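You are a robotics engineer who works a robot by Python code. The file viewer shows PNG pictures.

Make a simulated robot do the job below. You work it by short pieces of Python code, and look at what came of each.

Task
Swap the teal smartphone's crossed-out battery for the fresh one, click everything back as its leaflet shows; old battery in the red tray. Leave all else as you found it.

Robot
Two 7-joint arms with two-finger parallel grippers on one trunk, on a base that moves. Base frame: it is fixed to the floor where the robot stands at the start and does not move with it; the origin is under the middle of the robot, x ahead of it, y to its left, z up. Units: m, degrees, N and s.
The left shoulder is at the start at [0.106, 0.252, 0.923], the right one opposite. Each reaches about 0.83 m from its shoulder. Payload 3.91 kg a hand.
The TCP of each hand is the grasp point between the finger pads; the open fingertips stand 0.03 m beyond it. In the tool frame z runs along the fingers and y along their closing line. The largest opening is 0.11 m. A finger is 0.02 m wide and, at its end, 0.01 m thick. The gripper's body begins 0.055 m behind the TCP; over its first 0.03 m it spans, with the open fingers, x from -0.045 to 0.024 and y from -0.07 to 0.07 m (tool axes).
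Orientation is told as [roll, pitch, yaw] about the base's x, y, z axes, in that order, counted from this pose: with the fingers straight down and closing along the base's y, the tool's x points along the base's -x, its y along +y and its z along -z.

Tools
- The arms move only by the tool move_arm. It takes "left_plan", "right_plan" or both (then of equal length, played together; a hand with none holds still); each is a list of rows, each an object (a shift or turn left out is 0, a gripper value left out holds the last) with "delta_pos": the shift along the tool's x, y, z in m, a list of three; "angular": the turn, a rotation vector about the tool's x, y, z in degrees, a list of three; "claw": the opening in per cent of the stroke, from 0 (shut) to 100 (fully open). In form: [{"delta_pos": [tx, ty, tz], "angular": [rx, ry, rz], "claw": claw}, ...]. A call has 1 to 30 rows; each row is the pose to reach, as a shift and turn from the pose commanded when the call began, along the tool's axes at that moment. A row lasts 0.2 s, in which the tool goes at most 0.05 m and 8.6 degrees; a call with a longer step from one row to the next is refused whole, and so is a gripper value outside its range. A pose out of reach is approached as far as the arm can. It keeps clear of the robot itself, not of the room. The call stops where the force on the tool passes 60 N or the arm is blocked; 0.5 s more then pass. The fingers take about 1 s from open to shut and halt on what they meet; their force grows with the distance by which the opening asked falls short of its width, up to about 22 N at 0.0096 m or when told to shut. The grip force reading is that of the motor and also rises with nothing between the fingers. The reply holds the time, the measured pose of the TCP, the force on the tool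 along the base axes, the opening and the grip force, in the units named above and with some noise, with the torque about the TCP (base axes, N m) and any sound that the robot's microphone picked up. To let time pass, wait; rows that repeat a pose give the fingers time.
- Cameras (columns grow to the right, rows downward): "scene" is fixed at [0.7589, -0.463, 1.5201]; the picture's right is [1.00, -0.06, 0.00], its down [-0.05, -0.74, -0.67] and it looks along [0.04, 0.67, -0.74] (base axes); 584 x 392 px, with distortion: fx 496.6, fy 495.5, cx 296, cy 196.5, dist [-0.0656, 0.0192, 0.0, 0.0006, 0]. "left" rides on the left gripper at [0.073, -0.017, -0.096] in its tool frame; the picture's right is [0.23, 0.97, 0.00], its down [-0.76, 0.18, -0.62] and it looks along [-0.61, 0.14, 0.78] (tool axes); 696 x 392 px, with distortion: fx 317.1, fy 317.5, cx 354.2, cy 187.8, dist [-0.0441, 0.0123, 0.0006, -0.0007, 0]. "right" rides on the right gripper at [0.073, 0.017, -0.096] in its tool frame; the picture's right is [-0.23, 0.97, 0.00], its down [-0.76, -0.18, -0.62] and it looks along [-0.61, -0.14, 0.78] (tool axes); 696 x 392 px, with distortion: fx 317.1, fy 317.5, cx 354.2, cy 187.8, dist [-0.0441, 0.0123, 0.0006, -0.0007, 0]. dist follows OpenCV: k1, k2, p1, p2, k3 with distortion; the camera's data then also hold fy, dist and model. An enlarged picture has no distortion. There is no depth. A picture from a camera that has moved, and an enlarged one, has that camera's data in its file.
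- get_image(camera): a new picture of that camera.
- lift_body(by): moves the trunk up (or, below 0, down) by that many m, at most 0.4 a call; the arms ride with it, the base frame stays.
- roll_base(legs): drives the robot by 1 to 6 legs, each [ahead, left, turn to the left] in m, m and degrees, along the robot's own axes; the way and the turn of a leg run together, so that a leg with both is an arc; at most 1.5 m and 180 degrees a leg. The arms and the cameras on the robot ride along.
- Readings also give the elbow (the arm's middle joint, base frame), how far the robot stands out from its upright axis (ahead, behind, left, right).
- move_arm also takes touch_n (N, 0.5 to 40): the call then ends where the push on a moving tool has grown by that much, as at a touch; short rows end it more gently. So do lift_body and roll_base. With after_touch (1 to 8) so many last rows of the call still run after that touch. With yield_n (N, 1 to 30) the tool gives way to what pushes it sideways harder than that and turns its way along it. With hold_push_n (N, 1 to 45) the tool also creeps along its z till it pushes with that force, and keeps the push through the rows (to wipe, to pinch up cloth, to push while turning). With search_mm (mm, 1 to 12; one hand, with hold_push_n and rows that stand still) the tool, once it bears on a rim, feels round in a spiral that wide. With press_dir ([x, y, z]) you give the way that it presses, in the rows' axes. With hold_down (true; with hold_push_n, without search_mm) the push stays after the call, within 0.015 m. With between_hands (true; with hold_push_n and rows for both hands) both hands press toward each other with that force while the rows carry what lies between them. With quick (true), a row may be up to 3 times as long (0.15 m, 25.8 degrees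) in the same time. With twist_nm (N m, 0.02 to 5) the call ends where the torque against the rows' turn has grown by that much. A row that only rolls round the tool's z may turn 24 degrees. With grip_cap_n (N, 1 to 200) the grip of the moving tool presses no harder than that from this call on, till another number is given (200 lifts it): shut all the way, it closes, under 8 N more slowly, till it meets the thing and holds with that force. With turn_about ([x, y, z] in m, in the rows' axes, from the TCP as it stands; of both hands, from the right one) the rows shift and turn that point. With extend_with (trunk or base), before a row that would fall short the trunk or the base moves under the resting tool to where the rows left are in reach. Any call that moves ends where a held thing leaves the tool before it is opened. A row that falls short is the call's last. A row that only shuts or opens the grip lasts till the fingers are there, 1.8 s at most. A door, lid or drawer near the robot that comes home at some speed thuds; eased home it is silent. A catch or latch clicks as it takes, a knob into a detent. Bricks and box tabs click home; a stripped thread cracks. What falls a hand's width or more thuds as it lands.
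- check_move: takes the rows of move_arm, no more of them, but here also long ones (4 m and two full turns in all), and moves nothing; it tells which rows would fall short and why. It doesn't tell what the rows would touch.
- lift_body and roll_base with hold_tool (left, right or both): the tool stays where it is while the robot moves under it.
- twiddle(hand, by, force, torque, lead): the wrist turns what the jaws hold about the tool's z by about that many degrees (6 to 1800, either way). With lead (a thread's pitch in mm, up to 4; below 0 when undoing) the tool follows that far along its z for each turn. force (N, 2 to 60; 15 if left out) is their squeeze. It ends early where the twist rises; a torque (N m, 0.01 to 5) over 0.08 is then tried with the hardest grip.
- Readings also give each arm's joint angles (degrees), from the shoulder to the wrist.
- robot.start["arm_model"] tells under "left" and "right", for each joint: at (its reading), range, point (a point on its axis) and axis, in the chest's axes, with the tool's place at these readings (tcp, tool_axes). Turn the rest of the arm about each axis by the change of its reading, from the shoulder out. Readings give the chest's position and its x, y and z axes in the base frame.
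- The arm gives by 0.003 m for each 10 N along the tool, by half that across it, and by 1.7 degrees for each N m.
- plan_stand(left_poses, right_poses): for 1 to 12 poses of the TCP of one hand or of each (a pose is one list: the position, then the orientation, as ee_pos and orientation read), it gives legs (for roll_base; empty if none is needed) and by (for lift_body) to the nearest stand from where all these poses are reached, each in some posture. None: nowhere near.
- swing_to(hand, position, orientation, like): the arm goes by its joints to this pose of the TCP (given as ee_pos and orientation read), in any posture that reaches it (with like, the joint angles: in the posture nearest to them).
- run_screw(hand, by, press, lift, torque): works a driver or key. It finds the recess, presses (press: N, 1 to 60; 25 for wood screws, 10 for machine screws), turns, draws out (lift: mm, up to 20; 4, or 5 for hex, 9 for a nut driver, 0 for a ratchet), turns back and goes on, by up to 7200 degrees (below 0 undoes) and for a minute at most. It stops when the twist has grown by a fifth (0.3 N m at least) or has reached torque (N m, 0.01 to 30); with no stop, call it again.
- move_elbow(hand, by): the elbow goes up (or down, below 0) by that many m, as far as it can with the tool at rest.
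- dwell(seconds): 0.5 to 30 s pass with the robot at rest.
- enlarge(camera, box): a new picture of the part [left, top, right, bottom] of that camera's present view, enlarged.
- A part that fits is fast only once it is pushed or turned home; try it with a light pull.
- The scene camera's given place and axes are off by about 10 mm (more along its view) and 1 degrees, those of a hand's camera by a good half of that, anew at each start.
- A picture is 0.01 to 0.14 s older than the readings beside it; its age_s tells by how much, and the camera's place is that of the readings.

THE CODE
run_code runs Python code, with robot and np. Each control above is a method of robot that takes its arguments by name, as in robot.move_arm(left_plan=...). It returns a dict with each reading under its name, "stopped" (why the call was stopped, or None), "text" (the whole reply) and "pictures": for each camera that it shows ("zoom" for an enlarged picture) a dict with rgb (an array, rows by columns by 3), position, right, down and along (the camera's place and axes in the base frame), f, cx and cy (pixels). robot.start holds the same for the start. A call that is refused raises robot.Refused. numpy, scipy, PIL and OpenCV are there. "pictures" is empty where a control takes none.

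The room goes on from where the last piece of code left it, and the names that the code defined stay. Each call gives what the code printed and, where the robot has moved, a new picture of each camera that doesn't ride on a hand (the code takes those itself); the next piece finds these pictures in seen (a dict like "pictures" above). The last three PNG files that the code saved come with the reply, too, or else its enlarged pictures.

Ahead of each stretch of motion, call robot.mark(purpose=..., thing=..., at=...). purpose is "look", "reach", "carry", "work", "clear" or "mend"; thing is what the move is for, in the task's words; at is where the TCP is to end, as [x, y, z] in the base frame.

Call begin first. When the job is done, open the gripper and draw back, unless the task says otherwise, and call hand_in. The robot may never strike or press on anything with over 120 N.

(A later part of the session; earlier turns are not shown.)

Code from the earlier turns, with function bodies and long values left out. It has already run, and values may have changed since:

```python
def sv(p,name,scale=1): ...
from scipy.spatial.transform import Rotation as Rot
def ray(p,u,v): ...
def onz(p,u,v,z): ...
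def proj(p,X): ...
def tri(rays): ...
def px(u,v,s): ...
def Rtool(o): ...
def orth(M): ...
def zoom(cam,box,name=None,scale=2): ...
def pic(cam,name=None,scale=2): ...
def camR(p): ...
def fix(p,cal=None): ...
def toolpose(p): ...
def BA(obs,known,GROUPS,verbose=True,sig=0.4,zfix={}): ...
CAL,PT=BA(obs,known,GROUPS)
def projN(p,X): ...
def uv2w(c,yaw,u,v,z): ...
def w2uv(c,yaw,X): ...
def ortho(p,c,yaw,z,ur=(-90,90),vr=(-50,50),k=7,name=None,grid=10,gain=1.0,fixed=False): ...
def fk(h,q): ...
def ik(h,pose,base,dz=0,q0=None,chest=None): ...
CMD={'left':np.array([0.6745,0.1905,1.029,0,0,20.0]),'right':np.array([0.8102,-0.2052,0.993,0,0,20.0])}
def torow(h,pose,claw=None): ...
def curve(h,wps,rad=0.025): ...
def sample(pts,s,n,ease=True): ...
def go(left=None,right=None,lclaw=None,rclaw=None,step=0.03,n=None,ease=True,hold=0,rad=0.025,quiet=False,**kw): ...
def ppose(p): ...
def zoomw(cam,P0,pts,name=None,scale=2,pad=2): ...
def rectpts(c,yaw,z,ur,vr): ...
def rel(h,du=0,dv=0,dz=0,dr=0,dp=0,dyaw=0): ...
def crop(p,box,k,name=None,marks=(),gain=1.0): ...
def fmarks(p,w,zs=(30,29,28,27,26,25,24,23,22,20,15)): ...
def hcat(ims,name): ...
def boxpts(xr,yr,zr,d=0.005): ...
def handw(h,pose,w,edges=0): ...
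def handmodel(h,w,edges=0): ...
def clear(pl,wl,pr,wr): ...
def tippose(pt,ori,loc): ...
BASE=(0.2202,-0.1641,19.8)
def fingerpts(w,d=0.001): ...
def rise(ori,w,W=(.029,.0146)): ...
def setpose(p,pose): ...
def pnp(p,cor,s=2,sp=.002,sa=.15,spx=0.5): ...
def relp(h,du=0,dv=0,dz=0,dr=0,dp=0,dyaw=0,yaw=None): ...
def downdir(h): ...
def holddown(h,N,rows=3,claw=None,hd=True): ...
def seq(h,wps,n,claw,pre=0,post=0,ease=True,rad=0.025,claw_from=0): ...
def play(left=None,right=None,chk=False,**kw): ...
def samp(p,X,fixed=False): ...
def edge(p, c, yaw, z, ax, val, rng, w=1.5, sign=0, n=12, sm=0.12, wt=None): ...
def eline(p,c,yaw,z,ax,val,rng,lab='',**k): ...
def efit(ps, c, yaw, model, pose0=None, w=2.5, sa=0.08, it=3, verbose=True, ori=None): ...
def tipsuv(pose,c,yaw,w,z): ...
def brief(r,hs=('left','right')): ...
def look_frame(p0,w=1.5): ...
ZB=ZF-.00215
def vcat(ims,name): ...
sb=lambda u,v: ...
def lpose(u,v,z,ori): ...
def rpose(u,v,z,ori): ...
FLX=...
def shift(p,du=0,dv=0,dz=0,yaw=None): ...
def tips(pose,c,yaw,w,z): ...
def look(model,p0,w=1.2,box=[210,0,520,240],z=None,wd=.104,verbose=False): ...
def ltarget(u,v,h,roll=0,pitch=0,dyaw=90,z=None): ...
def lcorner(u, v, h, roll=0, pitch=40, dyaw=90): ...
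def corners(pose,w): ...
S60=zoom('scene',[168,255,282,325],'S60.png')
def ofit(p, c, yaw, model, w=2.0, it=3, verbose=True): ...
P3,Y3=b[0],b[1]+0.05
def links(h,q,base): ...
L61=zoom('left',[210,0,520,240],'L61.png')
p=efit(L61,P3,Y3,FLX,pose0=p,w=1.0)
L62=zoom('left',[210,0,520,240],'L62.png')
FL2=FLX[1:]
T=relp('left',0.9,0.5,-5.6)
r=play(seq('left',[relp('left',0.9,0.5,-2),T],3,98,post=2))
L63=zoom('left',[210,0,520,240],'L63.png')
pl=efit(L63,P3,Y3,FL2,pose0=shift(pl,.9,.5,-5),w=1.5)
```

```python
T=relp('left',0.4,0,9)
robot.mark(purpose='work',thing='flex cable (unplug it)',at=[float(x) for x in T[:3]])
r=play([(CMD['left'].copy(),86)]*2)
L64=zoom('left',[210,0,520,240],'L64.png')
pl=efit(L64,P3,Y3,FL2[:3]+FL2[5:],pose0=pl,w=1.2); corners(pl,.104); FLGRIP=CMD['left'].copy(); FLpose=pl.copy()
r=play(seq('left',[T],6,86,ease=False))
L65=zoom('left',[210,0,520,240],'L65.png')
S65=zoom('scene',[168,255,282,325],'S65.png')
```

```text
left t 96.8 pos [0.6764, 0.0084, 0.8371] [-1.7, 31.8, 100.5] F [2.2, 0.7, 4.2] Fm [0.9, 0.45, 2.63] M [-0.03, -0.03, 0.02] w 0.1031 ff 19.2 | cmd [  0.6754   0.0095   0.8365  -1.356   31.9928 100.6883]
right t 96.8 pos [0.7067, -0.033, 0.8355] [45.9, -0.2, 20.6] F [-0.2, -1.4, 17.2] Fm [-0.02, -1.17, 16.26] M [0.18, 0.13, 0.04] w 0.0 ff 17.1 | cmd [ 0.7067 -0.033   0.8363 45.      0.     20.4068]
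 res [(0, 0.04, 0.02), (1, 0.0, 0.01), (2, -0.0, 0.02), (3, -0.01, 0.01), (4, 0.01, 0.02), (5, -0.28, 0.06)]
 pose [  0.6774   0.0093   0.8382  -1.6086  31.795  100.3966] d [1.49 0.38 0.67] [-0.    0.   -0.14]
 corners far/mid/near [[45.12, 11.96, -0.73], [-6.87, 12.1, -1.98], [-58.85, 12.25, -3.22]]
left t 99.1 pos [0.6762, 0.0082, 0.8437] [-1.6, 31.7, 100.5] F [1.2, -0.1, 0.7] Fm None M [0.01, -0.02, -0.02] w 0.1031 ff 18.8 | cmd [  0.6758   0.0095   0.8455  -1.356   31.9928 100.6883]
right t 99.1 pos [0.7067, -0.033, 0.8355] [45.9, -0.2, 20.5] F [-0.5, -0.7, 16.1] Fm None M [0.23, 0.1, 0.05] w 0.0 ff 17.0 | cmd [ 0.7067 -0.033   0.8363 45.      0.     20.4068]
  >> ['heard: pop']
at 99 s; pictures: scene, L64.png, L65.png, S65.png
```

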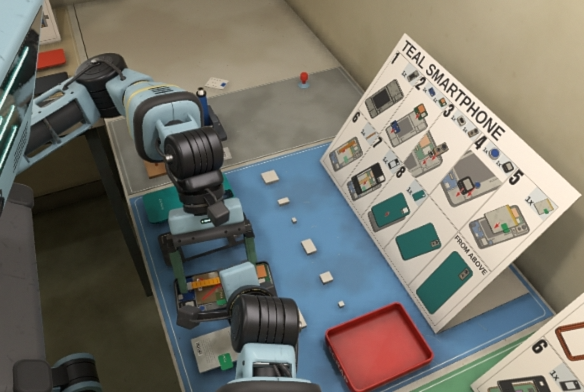

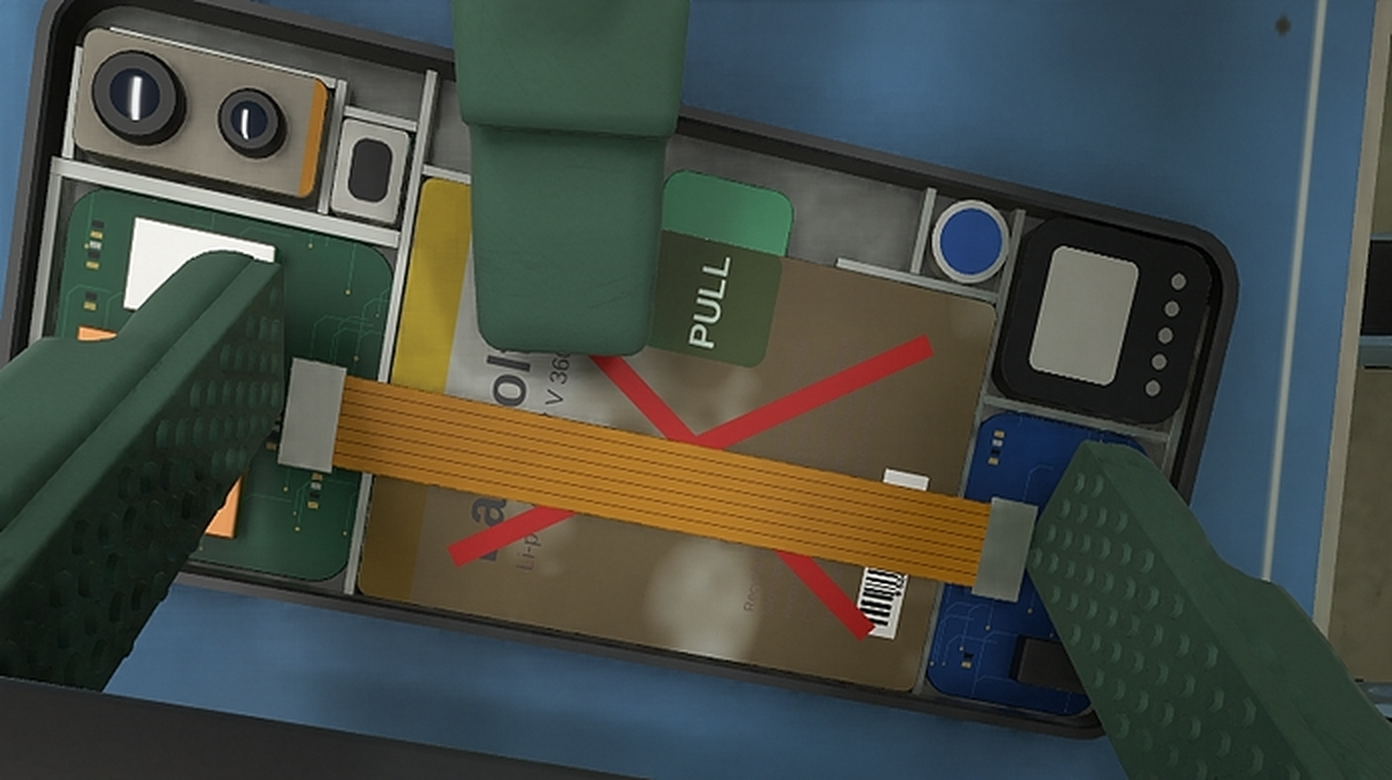

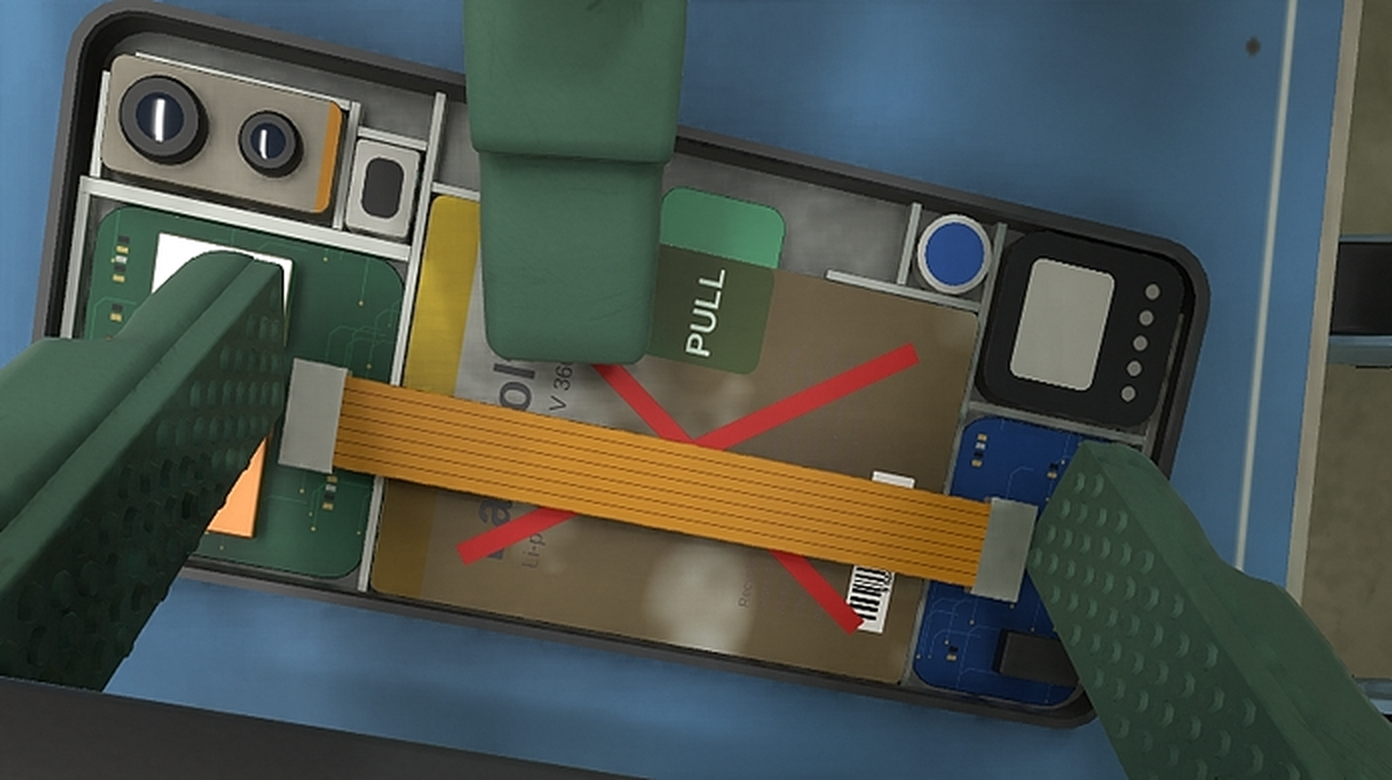

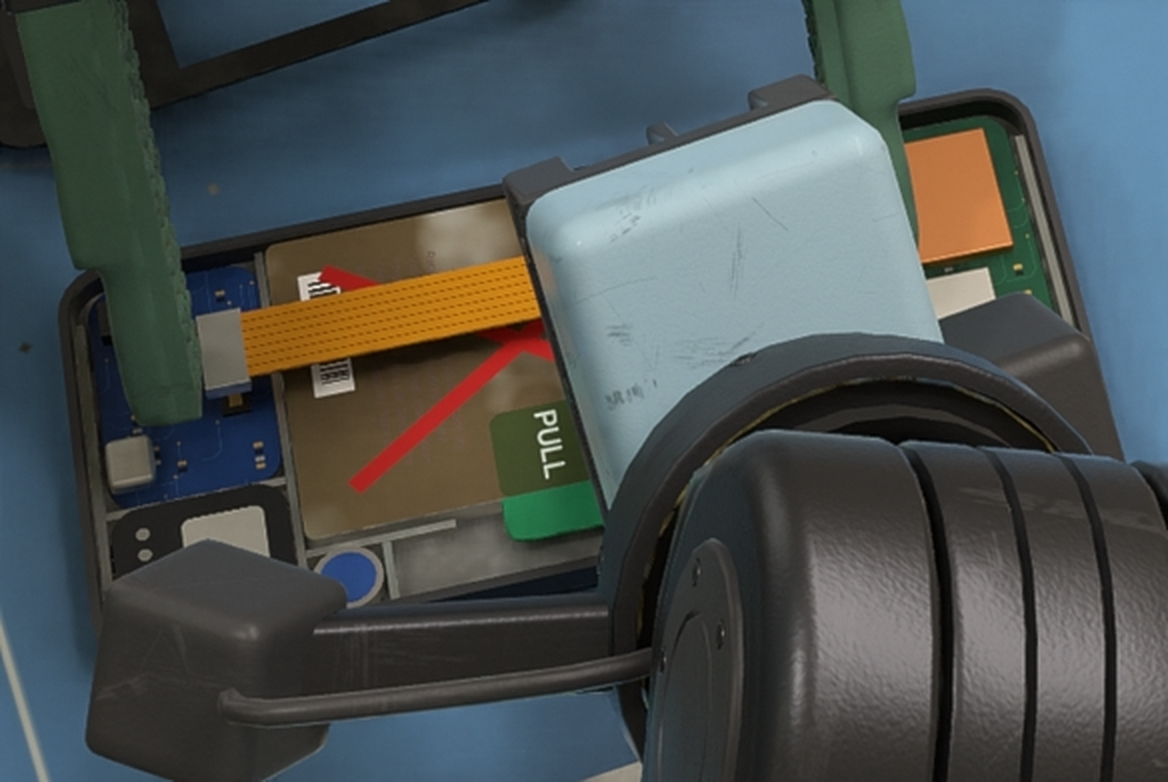

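```python
print(CAL)
qr=r['right_joint angles']; print(qr,r['right_elbow'])
CORR=np.array([0.0089,0,0.0319])
def gpose(pt,yaw,pitch,roll=0,loc=CORR):
    R=Rot.from_euler('z',yaw,degrees=True)*Rot.from_euler('x',roll,degrees=True)*Rot.from_euler('y',pitch,degrees=True)
    return tippose(pt,R.as_euler('xyz',degrees=True),loc)
for pit in (0,-15,-25,-32):
    print('pitch',pit)
    for nm,pt,yw in (('phone',uv2w(P3,Y3,-.0074,.004,ZB-.0023),Y3+90),('up',uv2w(P3,Y3,-.0074,.004,ZB+.04),Y3+90),('tray',[.924,-.124,.806],110),('fresh',[.688,-.115,.811],108)):
        P=gpose(pt,yw,pit); o=ik('right',P,BASE,q0=qr); print('  ',nm,o)
        t=robot.check_move(right_plan=[torow('right',P,80)])['text']; print('     ',t[:150])
```

```text
{'scene': array([ 0.0041, -0.0136,  0.0163, -0.0032,  0.0153, -0.0223]), 'left': array([-0.0024,  0.0056,  0.0128,  0.0055, -0.0081, -0.0021]), 'right': array([-0.0032,  0.0018,  0.0064,  0.0033, -0.0045,  0.0064])}
[126.4, 42.4, -78.3, 112.3, 108.7, -56.9, 65.5] [0.7232, -0.462, 0.9136]
pitch 0
   phone (array([145.,  13., -90.,  97., 105., -92.,   2.]), 0.0, 23, array([ 0.72, -0.3 ,  1.01]))
      right hand would fall short: row 1 (row 1: the arm would meet the other arm; short by 0.016 m and 32.0 degrees; the last pose is in reach with the tru
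   up (array([149.,  13., -88.,  94., 109., -95.,   1.]), 0.0, 20, array([ 0.72, -0.3 ,  1.03]))
      right hand would fall short: row 1 (row 1: the arm would meet the other arm; short by 0.022 m and 31.0 degrees; the last pose is in reach with the tru
   tray (array([ 145.,   23., -100.,   61.,  104.,  -94.,  -53.]), 0.0, 21, array([ 0.73, -0.36,  1.  ]))
      every row is in reach
   fresh (array([146.,  32., -89., 115., 107., -93.,  -5.]), 0.0, 22, array([ 0.73, -0.41,  1.01]))
      every row is in reach
pitch -15
   phone (array([137.,  23., -82., 106.,  99., -84.,   3.]), 0.0, 31, array([ 0.74, -0.35,  0.97]))
      right hand would fall short: row 1 (row 1: the arm would meet the other arm; short by 0.004 m and 9.0 degrees; the last pose is in reach with the trun
   up (array([141.,  22., -79., 103., 103., -87.,   2.]), 0.0, 28, array([ 0.73, -0.35,  0.99]))
      every row is in reach
   tray (array([140.,  30., -91.,  63., 108., -90., -56.]), 0.0, 25, array([ 0.73, -0.4 ,  0.98]))
      every row is in reach
   fresh (array([137.,  42., -79., 120., 105., -86.,  -8.]), 0.0, 24, array([ 0.72, -0.46,  0.96]))
      every row is in reach
pitch -25
   phone (array([131.,  28., -76., 112.,  95., -78.,   2.]), 0.0, 32, array([ 0.74, -0.39,  0.94]))
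      every row is in reach
   up (array([135.,  27., -73., 109., 100., -82.,   2.]), 0.0, 33, array([ 0.74, -0.38,  0.96]))
      every row is in reach
   tray (array([136.,  33., -84.,  63., 112., -87., -59.]), 0.0, 28, array([ 0.74, -0.42,  0.96]))
      every row is in reach
   fresh (array([130.,  47., -73., 122., 105., -80., -12.]), 0.0, 22, array([ 0.71, -0.49,  0.93]))
      every row is in reach
pitch -32
   phone (array([126.,  32., -72., 115.,  93., -74.,   1.]), 0.0, 29, array([ 0.74, -0.41,  0.91]))
      every row is in reach
   up (array([130.,  31., -69., 113.,  98., -77.,   2.]), 0.0, 31, array([ 0.74, -0.4 ,  0.94]))
      every row is in reach
   tray (array([132.,  36., -79.,  63., 114., -86., -61.]), 0.0, 29, array([ 0.73, -0.43,  0.94]))
      every row is in reach
   fresh (array([125.,  51., -68., 123., 105., -76., -15.]), 0.0, 21, array([ 0.71, -0.51,  0.91]))
      every row is in reach
at 99 s; pictures: scene
```

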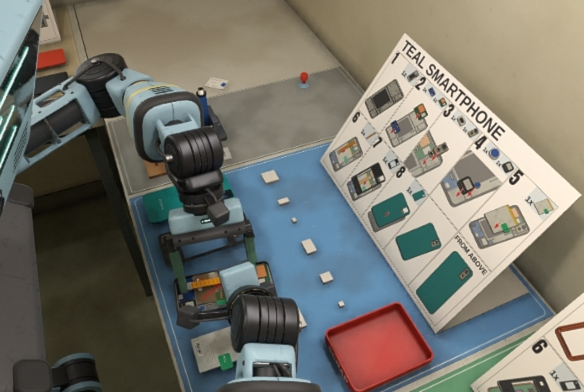

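```python
CORR=np.array([0.0092,0,0.031]); RP=-20
def bpose(u,v,h,roll=0): return gpose(uv2w(P3,Y3,u/1000,v/1000,ZB+h/1000),Y3+90,RP,roll,CORR)
def rcorners(pose,w,c=None,yaw=None,z=None,pr=True):
    c=P3 if c is None else c; yaw=Y3 if yaw is None else yaw; z=ZB if z is None else z
    R=Rtool(pose[3:]); P=np.array([pose[:3]+R@(CORR+[0,s*w/2,0]) for s in (-1,0,1)]); o=np.c_[w2uv(c,yaw,P)*1000,(P[:,2]-z)*1000]
    if pr: print(' R corners far/mid/near',o.round(2).tolist(),'dyaw',round(pose[5]-yaw-90,2))
    return o
def lowest(pose,w):
    R=Rtool(pose[3:]); P=np.array([pose[:3]+R@np.array([x,s*(w/2+t),.031]) for x in(-.011,.0095) for s in(-1,1) for t in (0,.01)]); return round((P[:,2].min()-ZB)*1000,1)
CMD['right'][2]=0.828
RT=bpose(-7.4,3.5,4)
a=CMD['right'].copy(); a[2]=0.846
m=(a+RT)/2; m[2]=0.858
Rw=seq('right',[a,m,RT],15,77,rad=.02)
cl=[0,0,0,0,5,15,28,42,56,68,77,77,77,77,77]; Rw=[(p,c) for (p,_),c in zip(Rw,cl)]
LW=relp('left',0,62,30,dp=-12)
Lw=seq('left',[relp('left',0,8,12),LW],8,86,rad=.02)
print([lowest(p,c*.0011) for p,c in Rw])
play(Lw,Rw,chk=True)
print([round(np.degrees(Rot.from_matrix(Rtool(Rw[i][0][3:]).T@Rtool(Rw[i+1][0][3:])).magnitude()),1) for i in range(14)])
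print(robot.check_move(left_plan=[torow('left',p,c) for p,c in Lw+Lw[-1:]*7],right_plan=[torow('right',p,c) for p,c in Rw])['text'])
print(ik('left',CMD['left'],BASE,q0=r['left_joint angles']),ik('left',LW,BASE,q0=r['left_joint angles']),r['left_elbow'])
```

```text
[np.float64(6.3), np.float64(10.3), np.float64(10.9), np.float64(11.8), np.float64(11.4), np.float64(10.3), np.float64(9.5), np.float64(7.9), np.float64(4.6), np.float64(2.7), np.float64(2.1), np.float64(2.6), np.float64(3.1), np.float64(3.6), np.float64(3.9)]
[(26, 'fing', 'fing', 41), (30, 'fing', 'fing', 48), (36, 'fing', 'fing', 53), (44, 'fing', 'fing', 59), (44, 'cam', 'body', 65), (40, 'cam', 'body', 71), (36, 'cam', 'body', 78), (33, 'cam', 'body', 82), (34, 'cam', 'wrist', 84), (28, 'cam', 'wrist', 85), (24, 'cam', 'wrist', 85), (23, 'cam', 'wrist', 86), (23, 'cam', 'wrist', 86), (24, 'cam', 'wrist', 86), (25, 'cam', 'wrist', 86)]
[np.float64(4.4), np.float64(5.7), np.float64(6.7), np.float64(7.3), np.float64(7.8), np.float64(8.0), np.float64(8.0), np.float64(7.8), np.float64(7.3), np.float64(6.7), np.float64(6.0), np.float64(5.0), np.float64(3.9), np.float64(2.6)]
every row is in reach
(array([128.,  30., -73., 108., -77.,  75., -20.]), 0.0, 36, array([0.47, 0.34, 0.92])) (array([138.,  34., -78., 106., -71.,  85., -24.]), 0.0, 30, array([0.45, 0.36, 0.97])) [0.4674, 0.3481, 0.9586]
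at 99 s; pictures: scene
```

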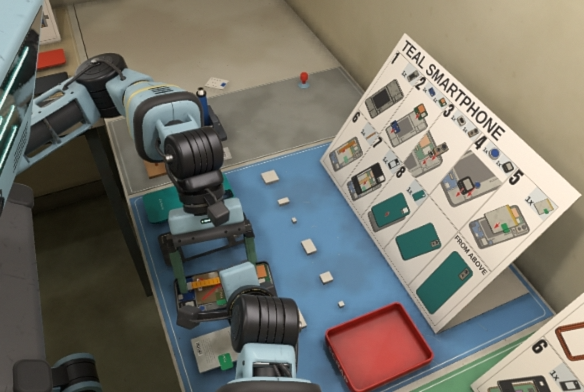

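```python
m=(a+RT)/2; m[2]=0.864
Rw=seq('right',[a,m,RT],15,77,rad=.02)
cl=[0,0,0,0,4,12,23,35,48,60,70,77,77,77,77]; Rw=[(p,c) for (p,_),c in zip(Rw,cl)]
LW=relp('left',0,60,38,dp=-3)
Lw=seq('left',[relp('left',0,8,12),LW],8,86,rad=.02)
print([float(lowest(p,c*.0011)) for p,c in Rw]); print(ik('left',LW,BASE,q0=r['left_joint angles']))
robot.mark(purpose='reach',thing='old battery (flex cable held aside)',at=[float(x) for x in RT[:3]])
r=play(Lw,Rw); print(r['left_elbow'],r['right_elbow'])
L66=zoom('left',[210,0,520,240],'L66.png')
R66=pic('right','R66.png')
S66=zoom('scene',[168,255,282,325],'S66.png')
```

```text
[6.3, 10.9, 12.3, 14.0, 14.9, 15.3, 15.9, 14.9, 10.4, 7.2, 5.2, 4.3, 4.1, 4.0, 3.9]
(array([134.,  37., -73., 107., -69.,  81., -26.]), 0.0, 34, array([0.44, 0.37, 0.95]))
left t 103.0 pos [0.6654, 0.0685, 0.882] [-1.4, 29.0, 100.6] F [0.4, -0.4, -0.1] Fm None M [0.04, 0.01, -0.03] w 0.1031 ff 18.8 | cmd [  0.6639   0.0684   0.8835  -1.356   28.9928 100.6883]
right t 103.0 pos [0.6816, -0.0078, 0.8429] [0.1, -19.7, 101.4] F [0.1, -0.3, 0.2] Fm None M [0.05, -0.02, 0.01] w 0.0849 ff 0.1 | cmd [  0.6812  -0.0082   0.8435  -0.     -20.     101.4068]
[0.4324, 0.3751, 0.9788] [0.7398, -0.3736, 0.9579]
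at 103 s; pictures: scene, L66.png, R66.png, S66.png
```

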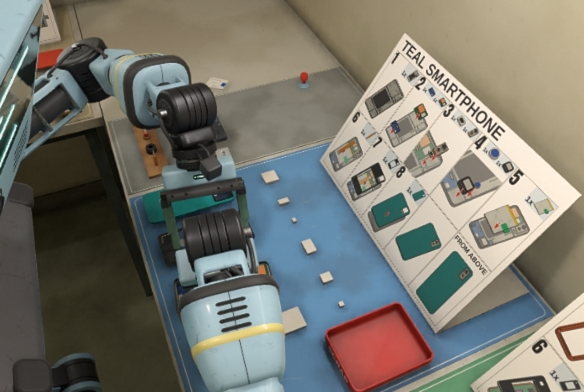

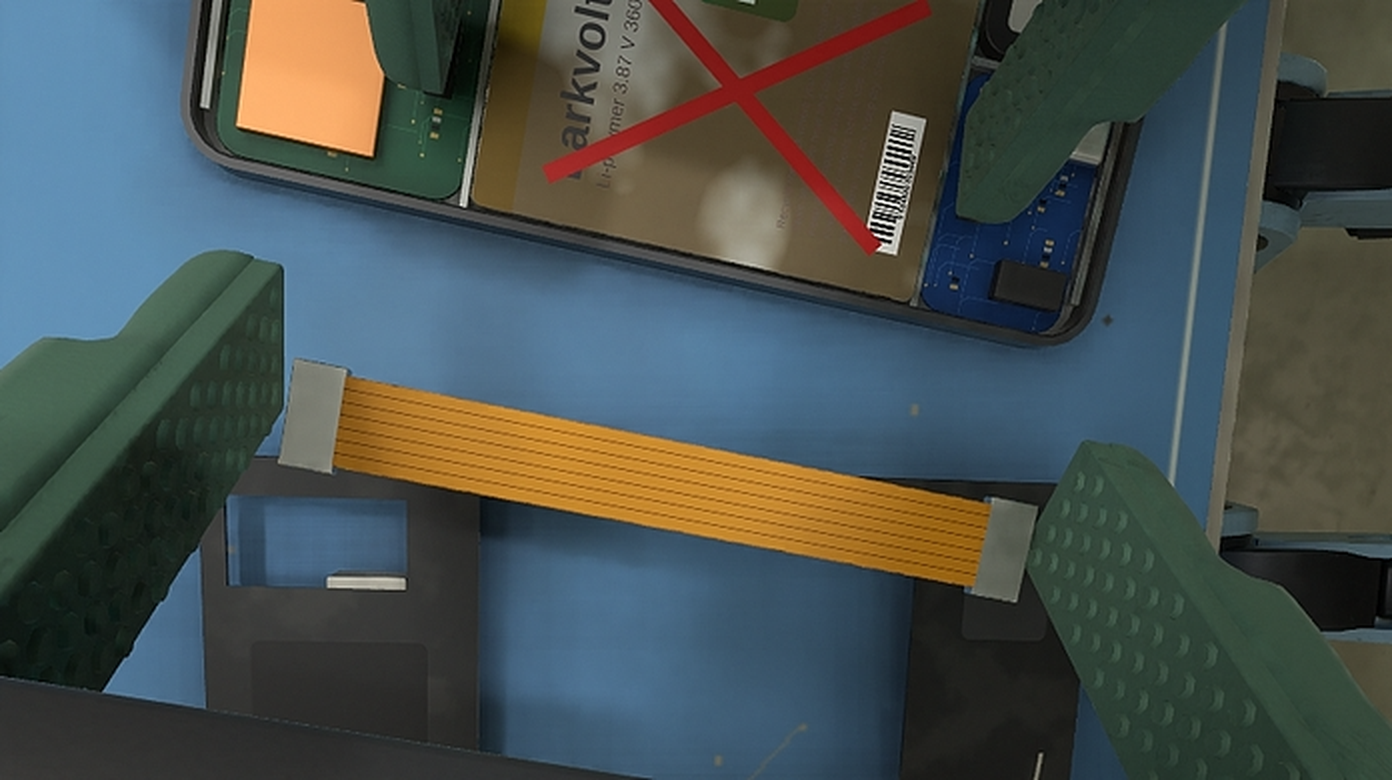

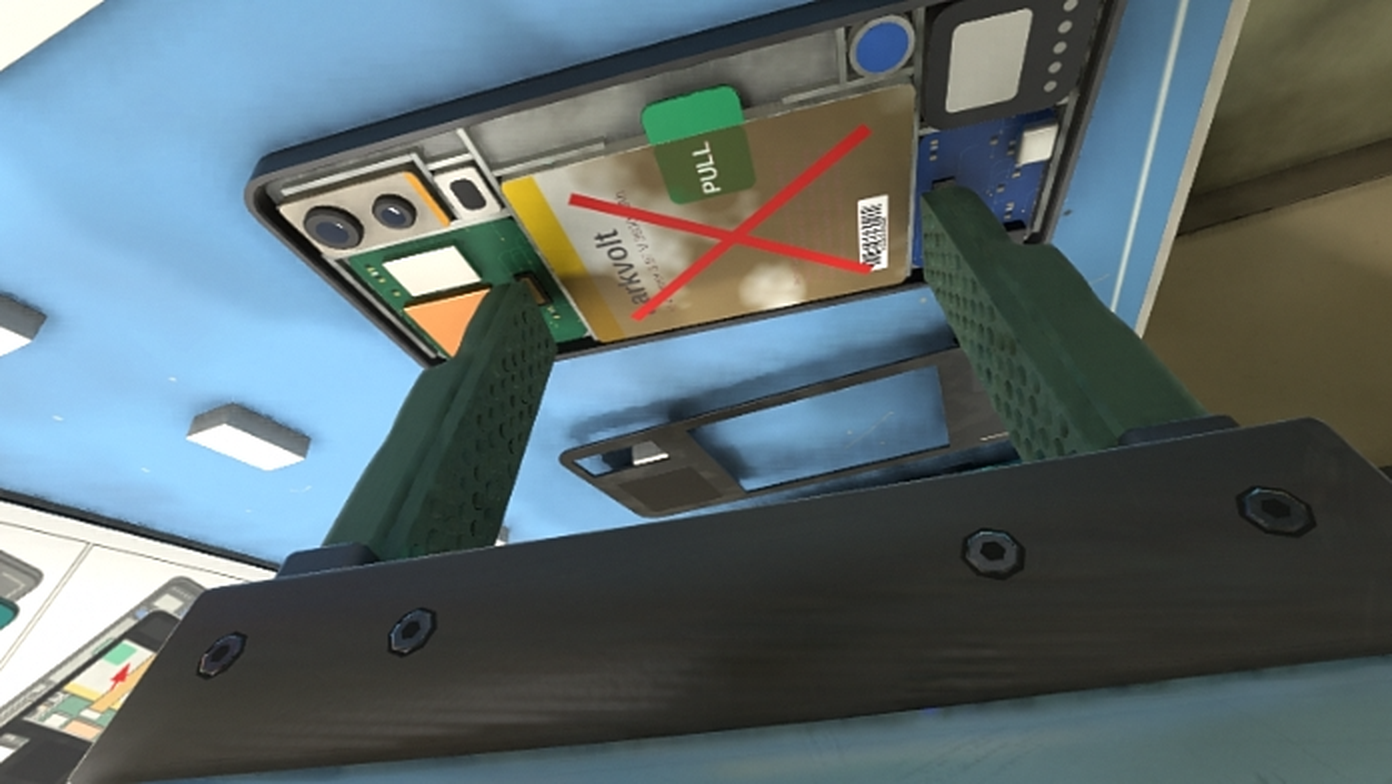

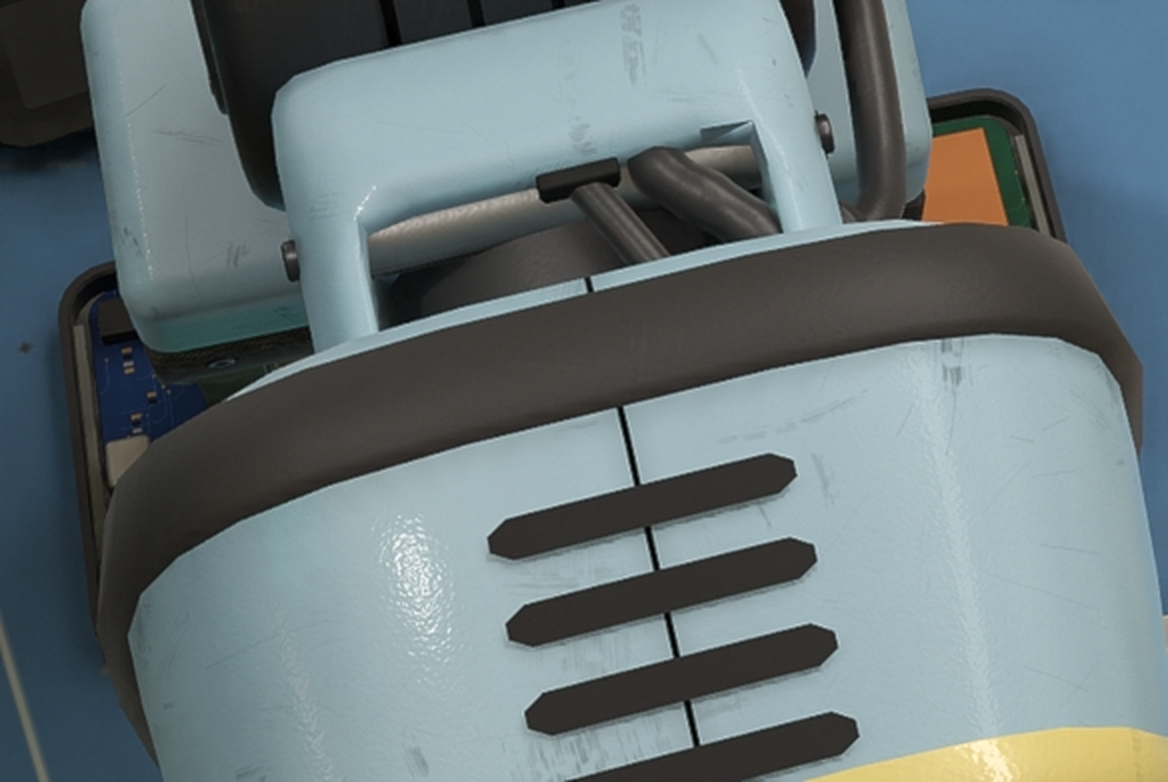

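```python
RB=[115,0,565,220]
R67=zoom('right',RB,'R67.png')
BAT=[('u',25.41,(-19,30),ZB,{}),('v',-6.02,(-13,-2),ZB,{}),('v',34.13,(-42,28),ZB,{}),('u',-16.25,(-19,-9),ZB,{}),('u',-47.45,(-18,30),ZB,{}),('u',32.5,(-18,30),ZB,{})]
pr=efit(R67,P3,Y3,BAT[:4],w=3.0); pr=efit(R67,P3,Y3,BAT,pose0=pr,w=1.0); rcorners(pr,.0849)
pl2=efit(L66,P3,Y3,[('u',25.41,(0,30),ZB,{}),BAT[2],('u',-47.45,(20,30),ZB,{})],w=2)
vcat([ortho(setpose(R67,pr),P3,Y3,ZB,(-90,90),(-45,45),7,None,10),ortho(setpose(L66,pl2),P3,Y3,ZB,(-90,90),(-15,45),7,None,10)],'o.png')
```

```text
res [(0, -0.07, 0.05), (1, -0.05, 0.03), (2, 0.12, 0.07), (3, 0.04, 0.02)]
 pose [  0.6836  -0.0089   0.8432   0.2124 -19.7043 101.108 ] d [ 1.68 -0.79 -0.12] [-0.01  0.03 -0.16]
 res [(0, 0.02, 0.01), (1, 0.02, 0.01), (2, -0.03, 0.03), (3, 0.31, 0.01), (4, -0.09, 0.08), (5, -0.07, 0.07)]
 pose [  0.6838  -0.0081   0.8425   0.2118 -19.7415 101.314 ] d [ 1.95  0.   -0.86] [-0.01 -0.01  0.04]
 R corners far/mid/near [[37.58, 2.9, 2.8], [-4.87, 2.91, 2.94], [-47.32, 2.93, 3.09]] dyaw -0.09
 res [(0, 0.0, 0.02), (1, -0.0, 0.03), (2, -0.01, 0.03)]
 pose [  0.6662   0.0682   0.8818  -1.4453  29.0174 100.4743] d [ 1.29  0.5  -0.97] [-0.   -0.   -0.16]
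at 103 s; pictures: R67.png, o.png
```

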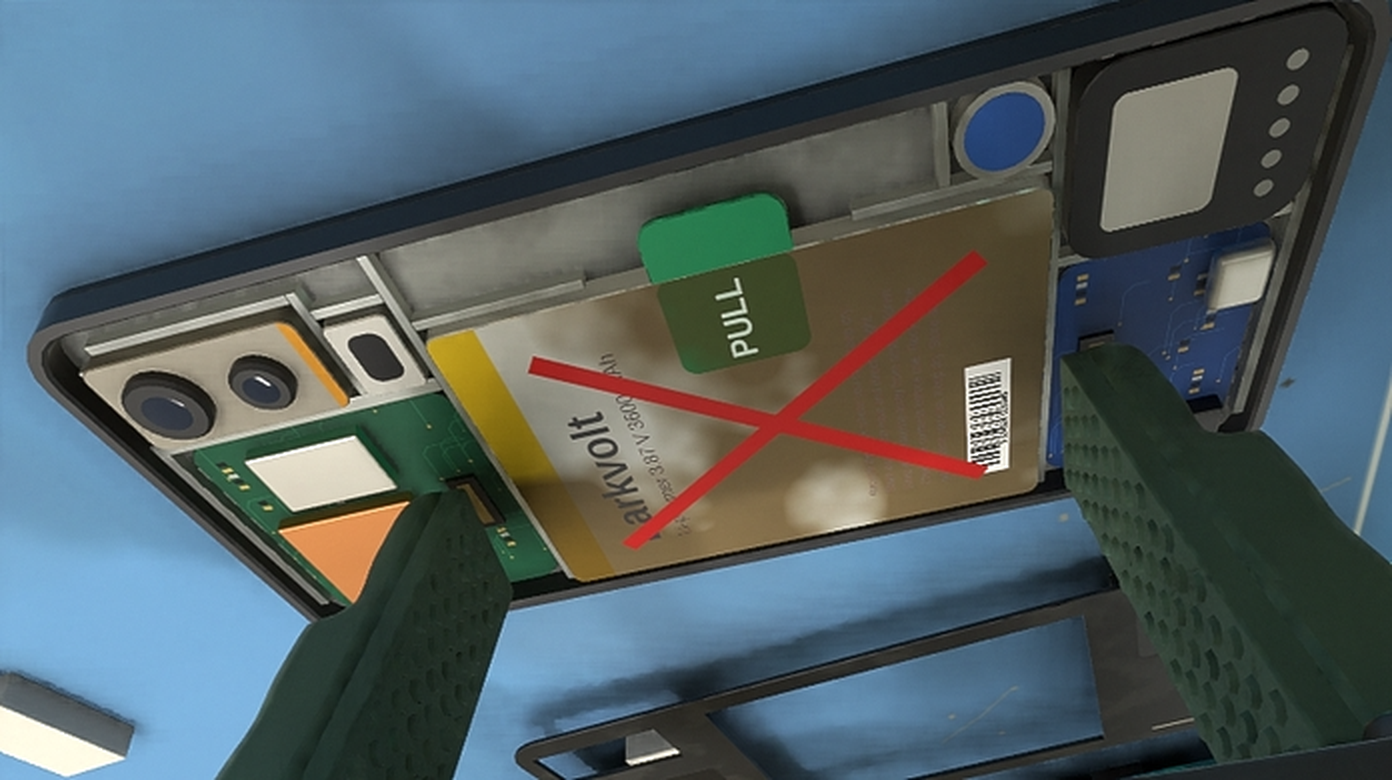

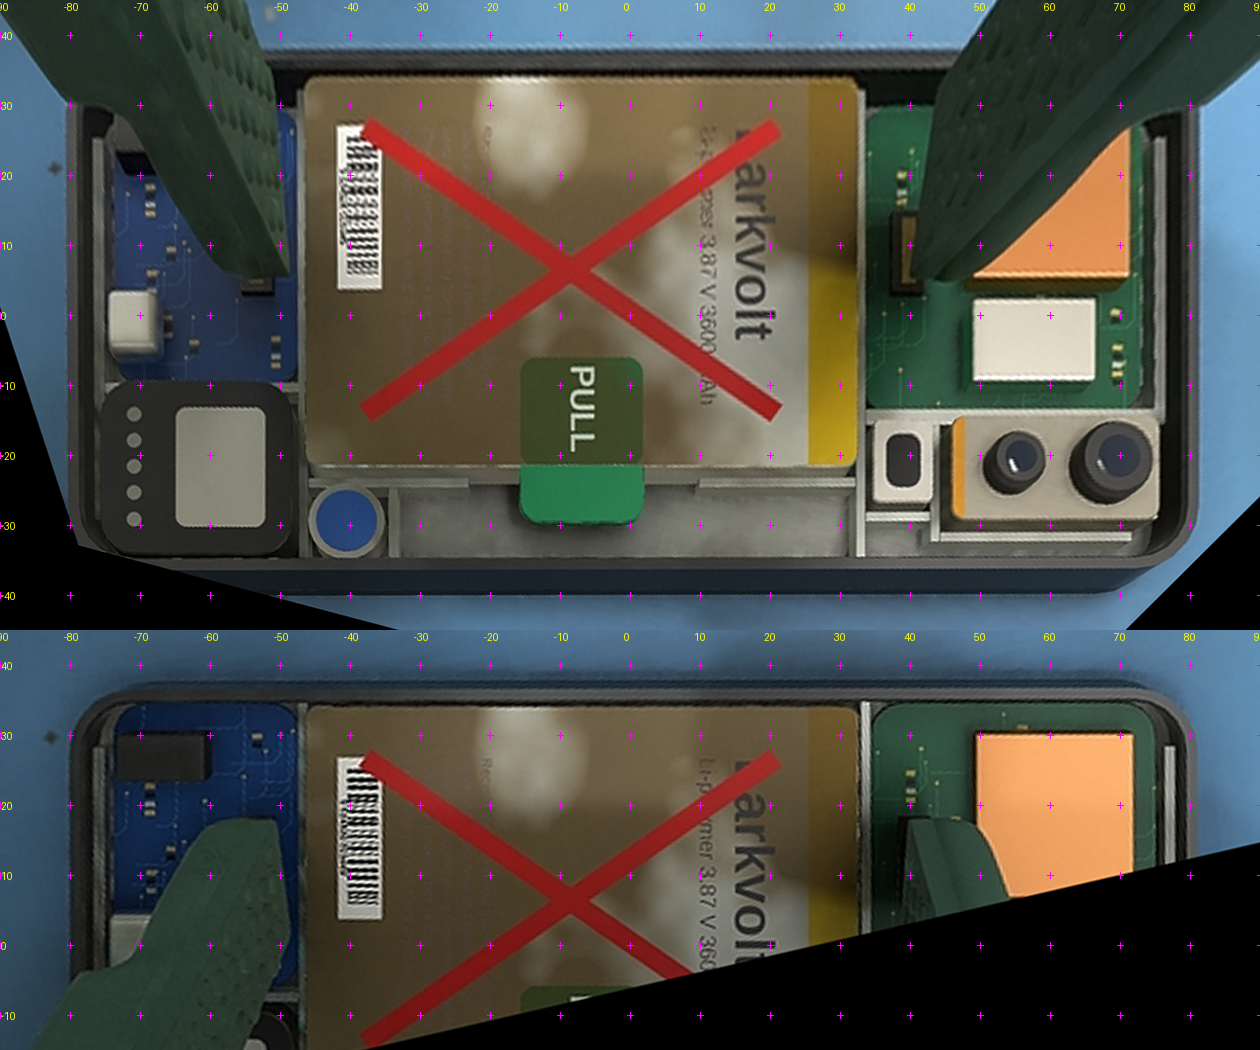

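```python
q=setpose(L63,efit(L63,P3,Y3,FL2,pose0=FLpose,w=1.5,verbose=False))
for P_,c_,y_ in ((S60,P3,Y3),(q,P3,Y3)):
    eline(P_,c_,y_,ZB,'u',-42.5,(20,24),'barcode',w=.8); eline(P_,c_,y_,ZB,'u',1.6,(-19,-9),'tab+',w=.8); eline(P_,c_,y_,ZB,'v',-21.4,(-44,-20),'-v',w=.6)
    eline(P_,c_,y_,ZB,'u',-47.4,(20,31),'near',w=.5); eline(P_,c_,y_,ZB,'u',32.5,(20,31),'far',w=.5); eline(P_,c_,y_,ZB,'v',3.7,(-42,-37),'bar v',w=.8)
    eline(P_,c_,y_,ZB,'v',-21.4,(26,30),'-v yel',w=.6)
BAT=BAT[:4]+[('u',-42.5,(5,24),ZB,{'sign':1}),('u',1.6,(-19,-9),ZB,{})]
pr=efit(R67,P3,Y3,BAT[:4],w=3.0,verbose=False); pr=efit(R67,P3,Y3,BAT,pose0=pr,w=.6); rcorners(pr,.0849)
pl2=efit(L66,P3,Y3,[('u',25.41,(0,30),ZB,{}),BAT[2],BAT[4]],w=1,pose0=pl2)
vcat([ortho(setpose(R67,pr),P3,Y3,ZB+.0036,(-70,60),(-10,30),10,None,10),ortho(setpose(L66,pl2),P3,Y3,ZB+.0036,(-70,60),(-10,30),10,None,10)],'o.png')
```

```text
barcode u=-42.52 at 22  ang -0.70 sd 0.040 n12
tab+ u=1.44 at -14  ang -0.06 sd 0.015 n12
-v v=-21.53 at -32  ang 1.17 sd 0.211 n12
near u=-47.58 at 26  ang 0.53 sd 0.035 n11
far u=32.53 at 26  ang 0.08 sd 0.057 n12
bar v v=3.78 at -39  ang 0.46 sd 0.030 n12
-v yel v=-21.62 at 28  ang 1.96 sd 0.046 n12
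barcode u=-42.51 at 22  ang -0.38 sd 0.022 n11
tab+ u=1.46 at -14  ang 3.95 sd 0.243 n12
-v v=-21.68 at -32  ang 0.17 sd 0.006 n10
near u=-47.31 at 26  ang 0.76 sd 0.054 n12
far u=32.80 at 26  ang 0.03 sd 0.013 n12
bar v v=3.65 at -39  ang -0.04 sd 0.022 n12
-v yel v=-21.69 at 28  ang 1.15 sd 0.022 n10
 res [(0, -0.02, 0.01), (1, -0.07, 0.02), (2, 0.11, 0.04), (3, 0.12, 0.01), (4, 0.02, 0.06), (5, -0.06, 0.01)]
 pose [  0.6836  -0.009    0.8433   0.2205 -19.6946 101.2827] d [ 1.74 -0.84 -0.06] [-0.    0.03  0.01]
 R corners far/mid/near [[37.2, 2.06, 3.58], [-5.25, 2.1, 3.74], [-47.7, 2.13, 3.89]] dyaw -0.12
 res [(0, 0.0, 0.02), (1, -0.0, 0.03), (2, -0.01, 0.05)]
 pose [  0.666    0.0685   0.8836  -1.445   29.018  100.4608] d [1.06 0.81 0.8 ] [ 0.    0.   -0.18]
at 103 s; pictures: o.png
```

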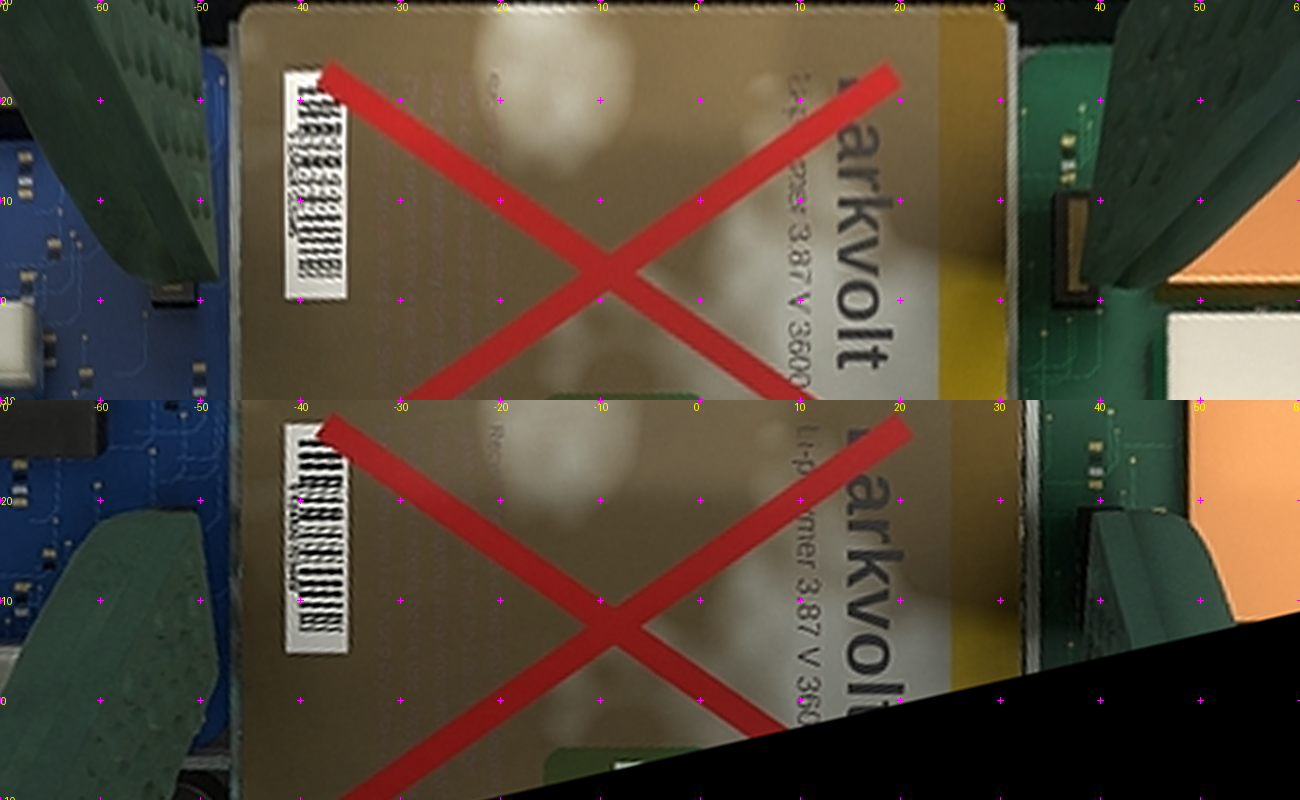

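```python
T=relp('right',-2.1,1.5,-6.4)
robot.mark(purpose='reach',thing='old battery',at=[float(x) for x in T[:3]])
r=play(right=seq('right',[relp('right',-2.1,1.5,-2),T],4,77,post=1))
R68=zoom('right',RB,'R68.png')
pr=efit(R68,P3,Y3,BAT[:4],pose0=shift(pr,-2.1,1.5,-6),w=2.0,verbose=False); pr=efit(R68,P3,Y3,BAT,pose0=pr,w=.6); rcorners(pr,.0849)
```

```text
left t 104.3 pos [0.6653, 0.0683, 0.882] [-1.4, 29.0, 100.5] F [0.4, -0.5, -0.2] Fm None M [-0.03, 0.0, 0.02] w 0.1031 ff 18.6 | cmd [  0.6639   0.0684   0.8835  -1.356   28.9928 100.6883]
right t 104.3 pos [0.6794, -0.0063, 0.837] [0.1, -19.7, 101.4] F [0.9, -0.2, 2.9] Fm None M [0.0, -0.06, 0.04] w 0.0849 ff 0.2 | cmd [  0.6788  -0.0071   0.8371  -0.     -20.     101.4068]
 res [(0, -0.02, 0.02), (1, -0.08, 0.02), (2, 0.08, 0.01), (3, 0.1, 0.01), (4, 0.01, 0.04), (5, -0.08, 0.01)]
 pose [  0.681   -0.0071   0.838    0.0126 -19.676  101.3268] d [ 1.27 -1.23  0.52] [-0.    0.04  0.09]
 R corners far/mid/near [[35.08, 4.37, -1.56], [-7.37, 4.42, -1.55], [-49.82, 4.48, -1.54]] dyaw -0.08
at 104 s; pictures: scene, R68.png
```

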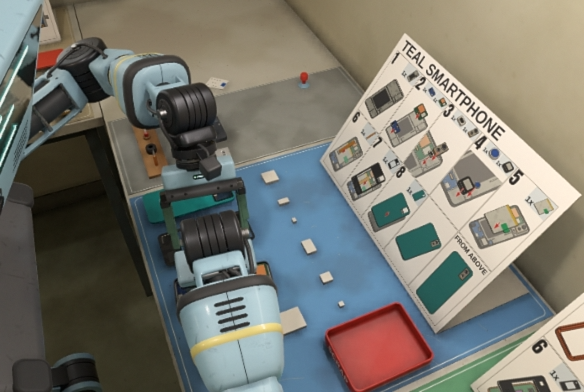

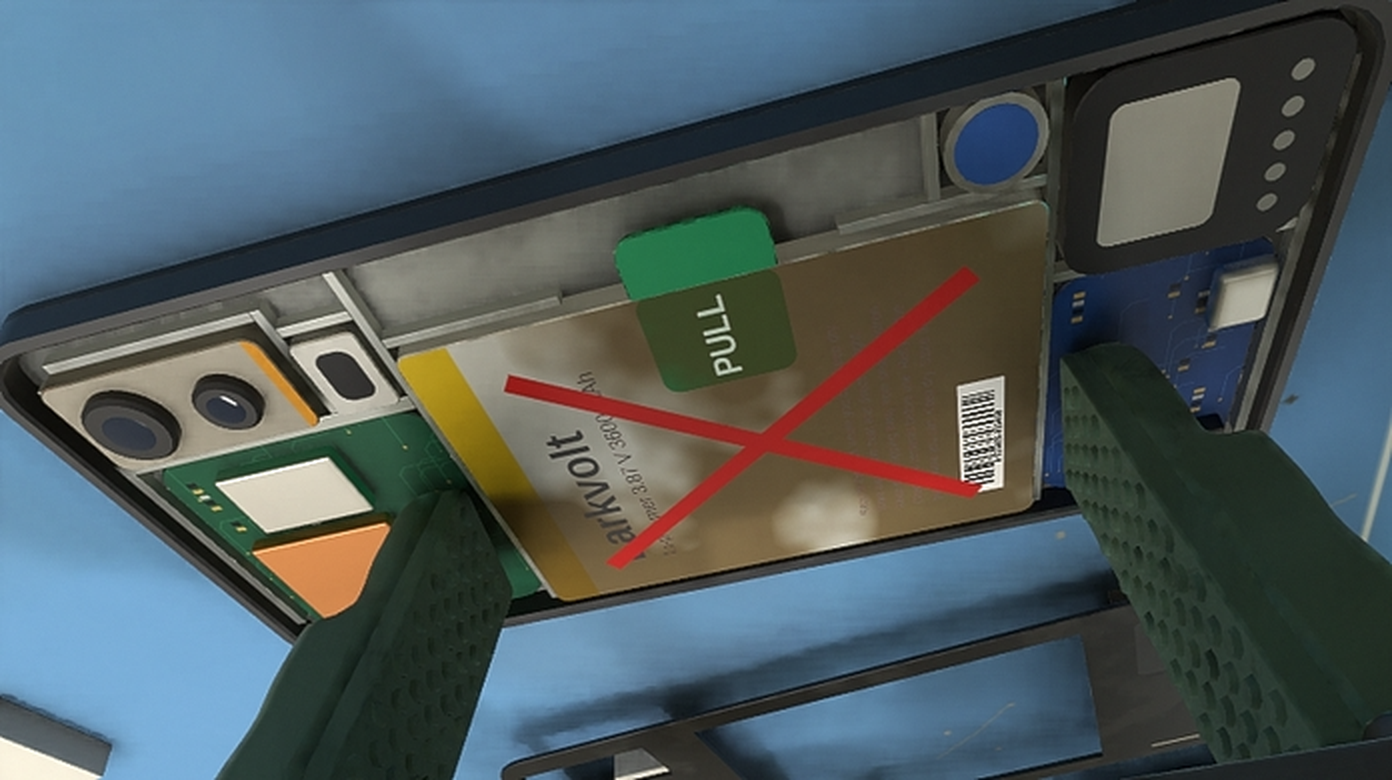

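```python
T=relp('right',0,0,6)
robot.mark(purpose='work',thing='old battery (lift it out)',at=[float(x) for x in T[:3]])
r=play(right=[(CMD['right'].copy(),64)]*2)
R69=zoom('right',RB,'R69.png')
pr=efit(R69,P3,Y3,BAT,pose0=pr,w=.8); rcorners(pr,.080); BATpose=pr.copy(); BATGRIP=CMD['right'].copy()
L69=zoom('left',[210,0,520,120])
r=play(right=seq('right',[T],4,64,ease=False))
R70=zoom('right',RB,'R70.png')
L70=zoom('left',[210,0,520,120],'L70.png')
```

```text
left t 105.1 pos [0.6653, 0.0684, 0.882] [-1.4, 29.0, 100.5] F [-0.5, 0.0, -0.2] Fm [0.16, -0.15, -0.09] M [-0.01, 0.02, -0.03] w 0.1031 ff 18.8 | cmd [  0.6639   0.0684   0.8835  -1.356   28.9928 100.6883]
right t 105.1 pos [0.6794, -0.0064, 0.8369] [0.0, -19.7, 101.4] F [0.1, 0.6, 2.8] Fm [0.4, 0.03, 2.6] M [0.02, -0.04, 0.0] w 0.0826 ff 21.9 | cmd [  0.6788  -0.0071   0.8371  -0.     -20.     101.4068]
 res [(0, -0.02, 0.01), (1, -0.07, 0.02), (2, 0.07, 0.01), (3, 0.11, 0.01), (4, 0.01, 0.04), (5, -0.07, 0.01)]
 pose [  0.6809  -0.0072   0.8379  -0.038  -19.7028 101.3409] d [ 1.18 -1.17  0.52] [-0.    0.04  0.09]
 R corners far/mid/near [[32.6, 4.29, -1.56], [-7.4, 4.35, -1.59], [-47.4, 4.4, -1.61]] dyaw -0.07
left t 106.4 pos [0.6654, 0.0685, 0.882] [-1.4, 29.0, 100.5] F [0.0, -0.4, 0.4] Fm None M [-0.03, 0.03, 0.01] w 0.1031 ff 19.6 | cmd [  0.6639   0.0684   0.8835  -1.356   28.9928 100.6883]
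right t 106.4 pos [0.6798, -0.0067, 0.8423] [0.1, -19.7, 101.4] F [0.3, 0.3, -0.5] Fm None M [-0.03, -0.05, 0.02] w 0.079 ff 19.8 | cmd [  0.6788  -0.0071   0.8431  -0.     -20.     101.4068]
at 106 s; pictures: scene, R69.png, R70.png, L70.png
```

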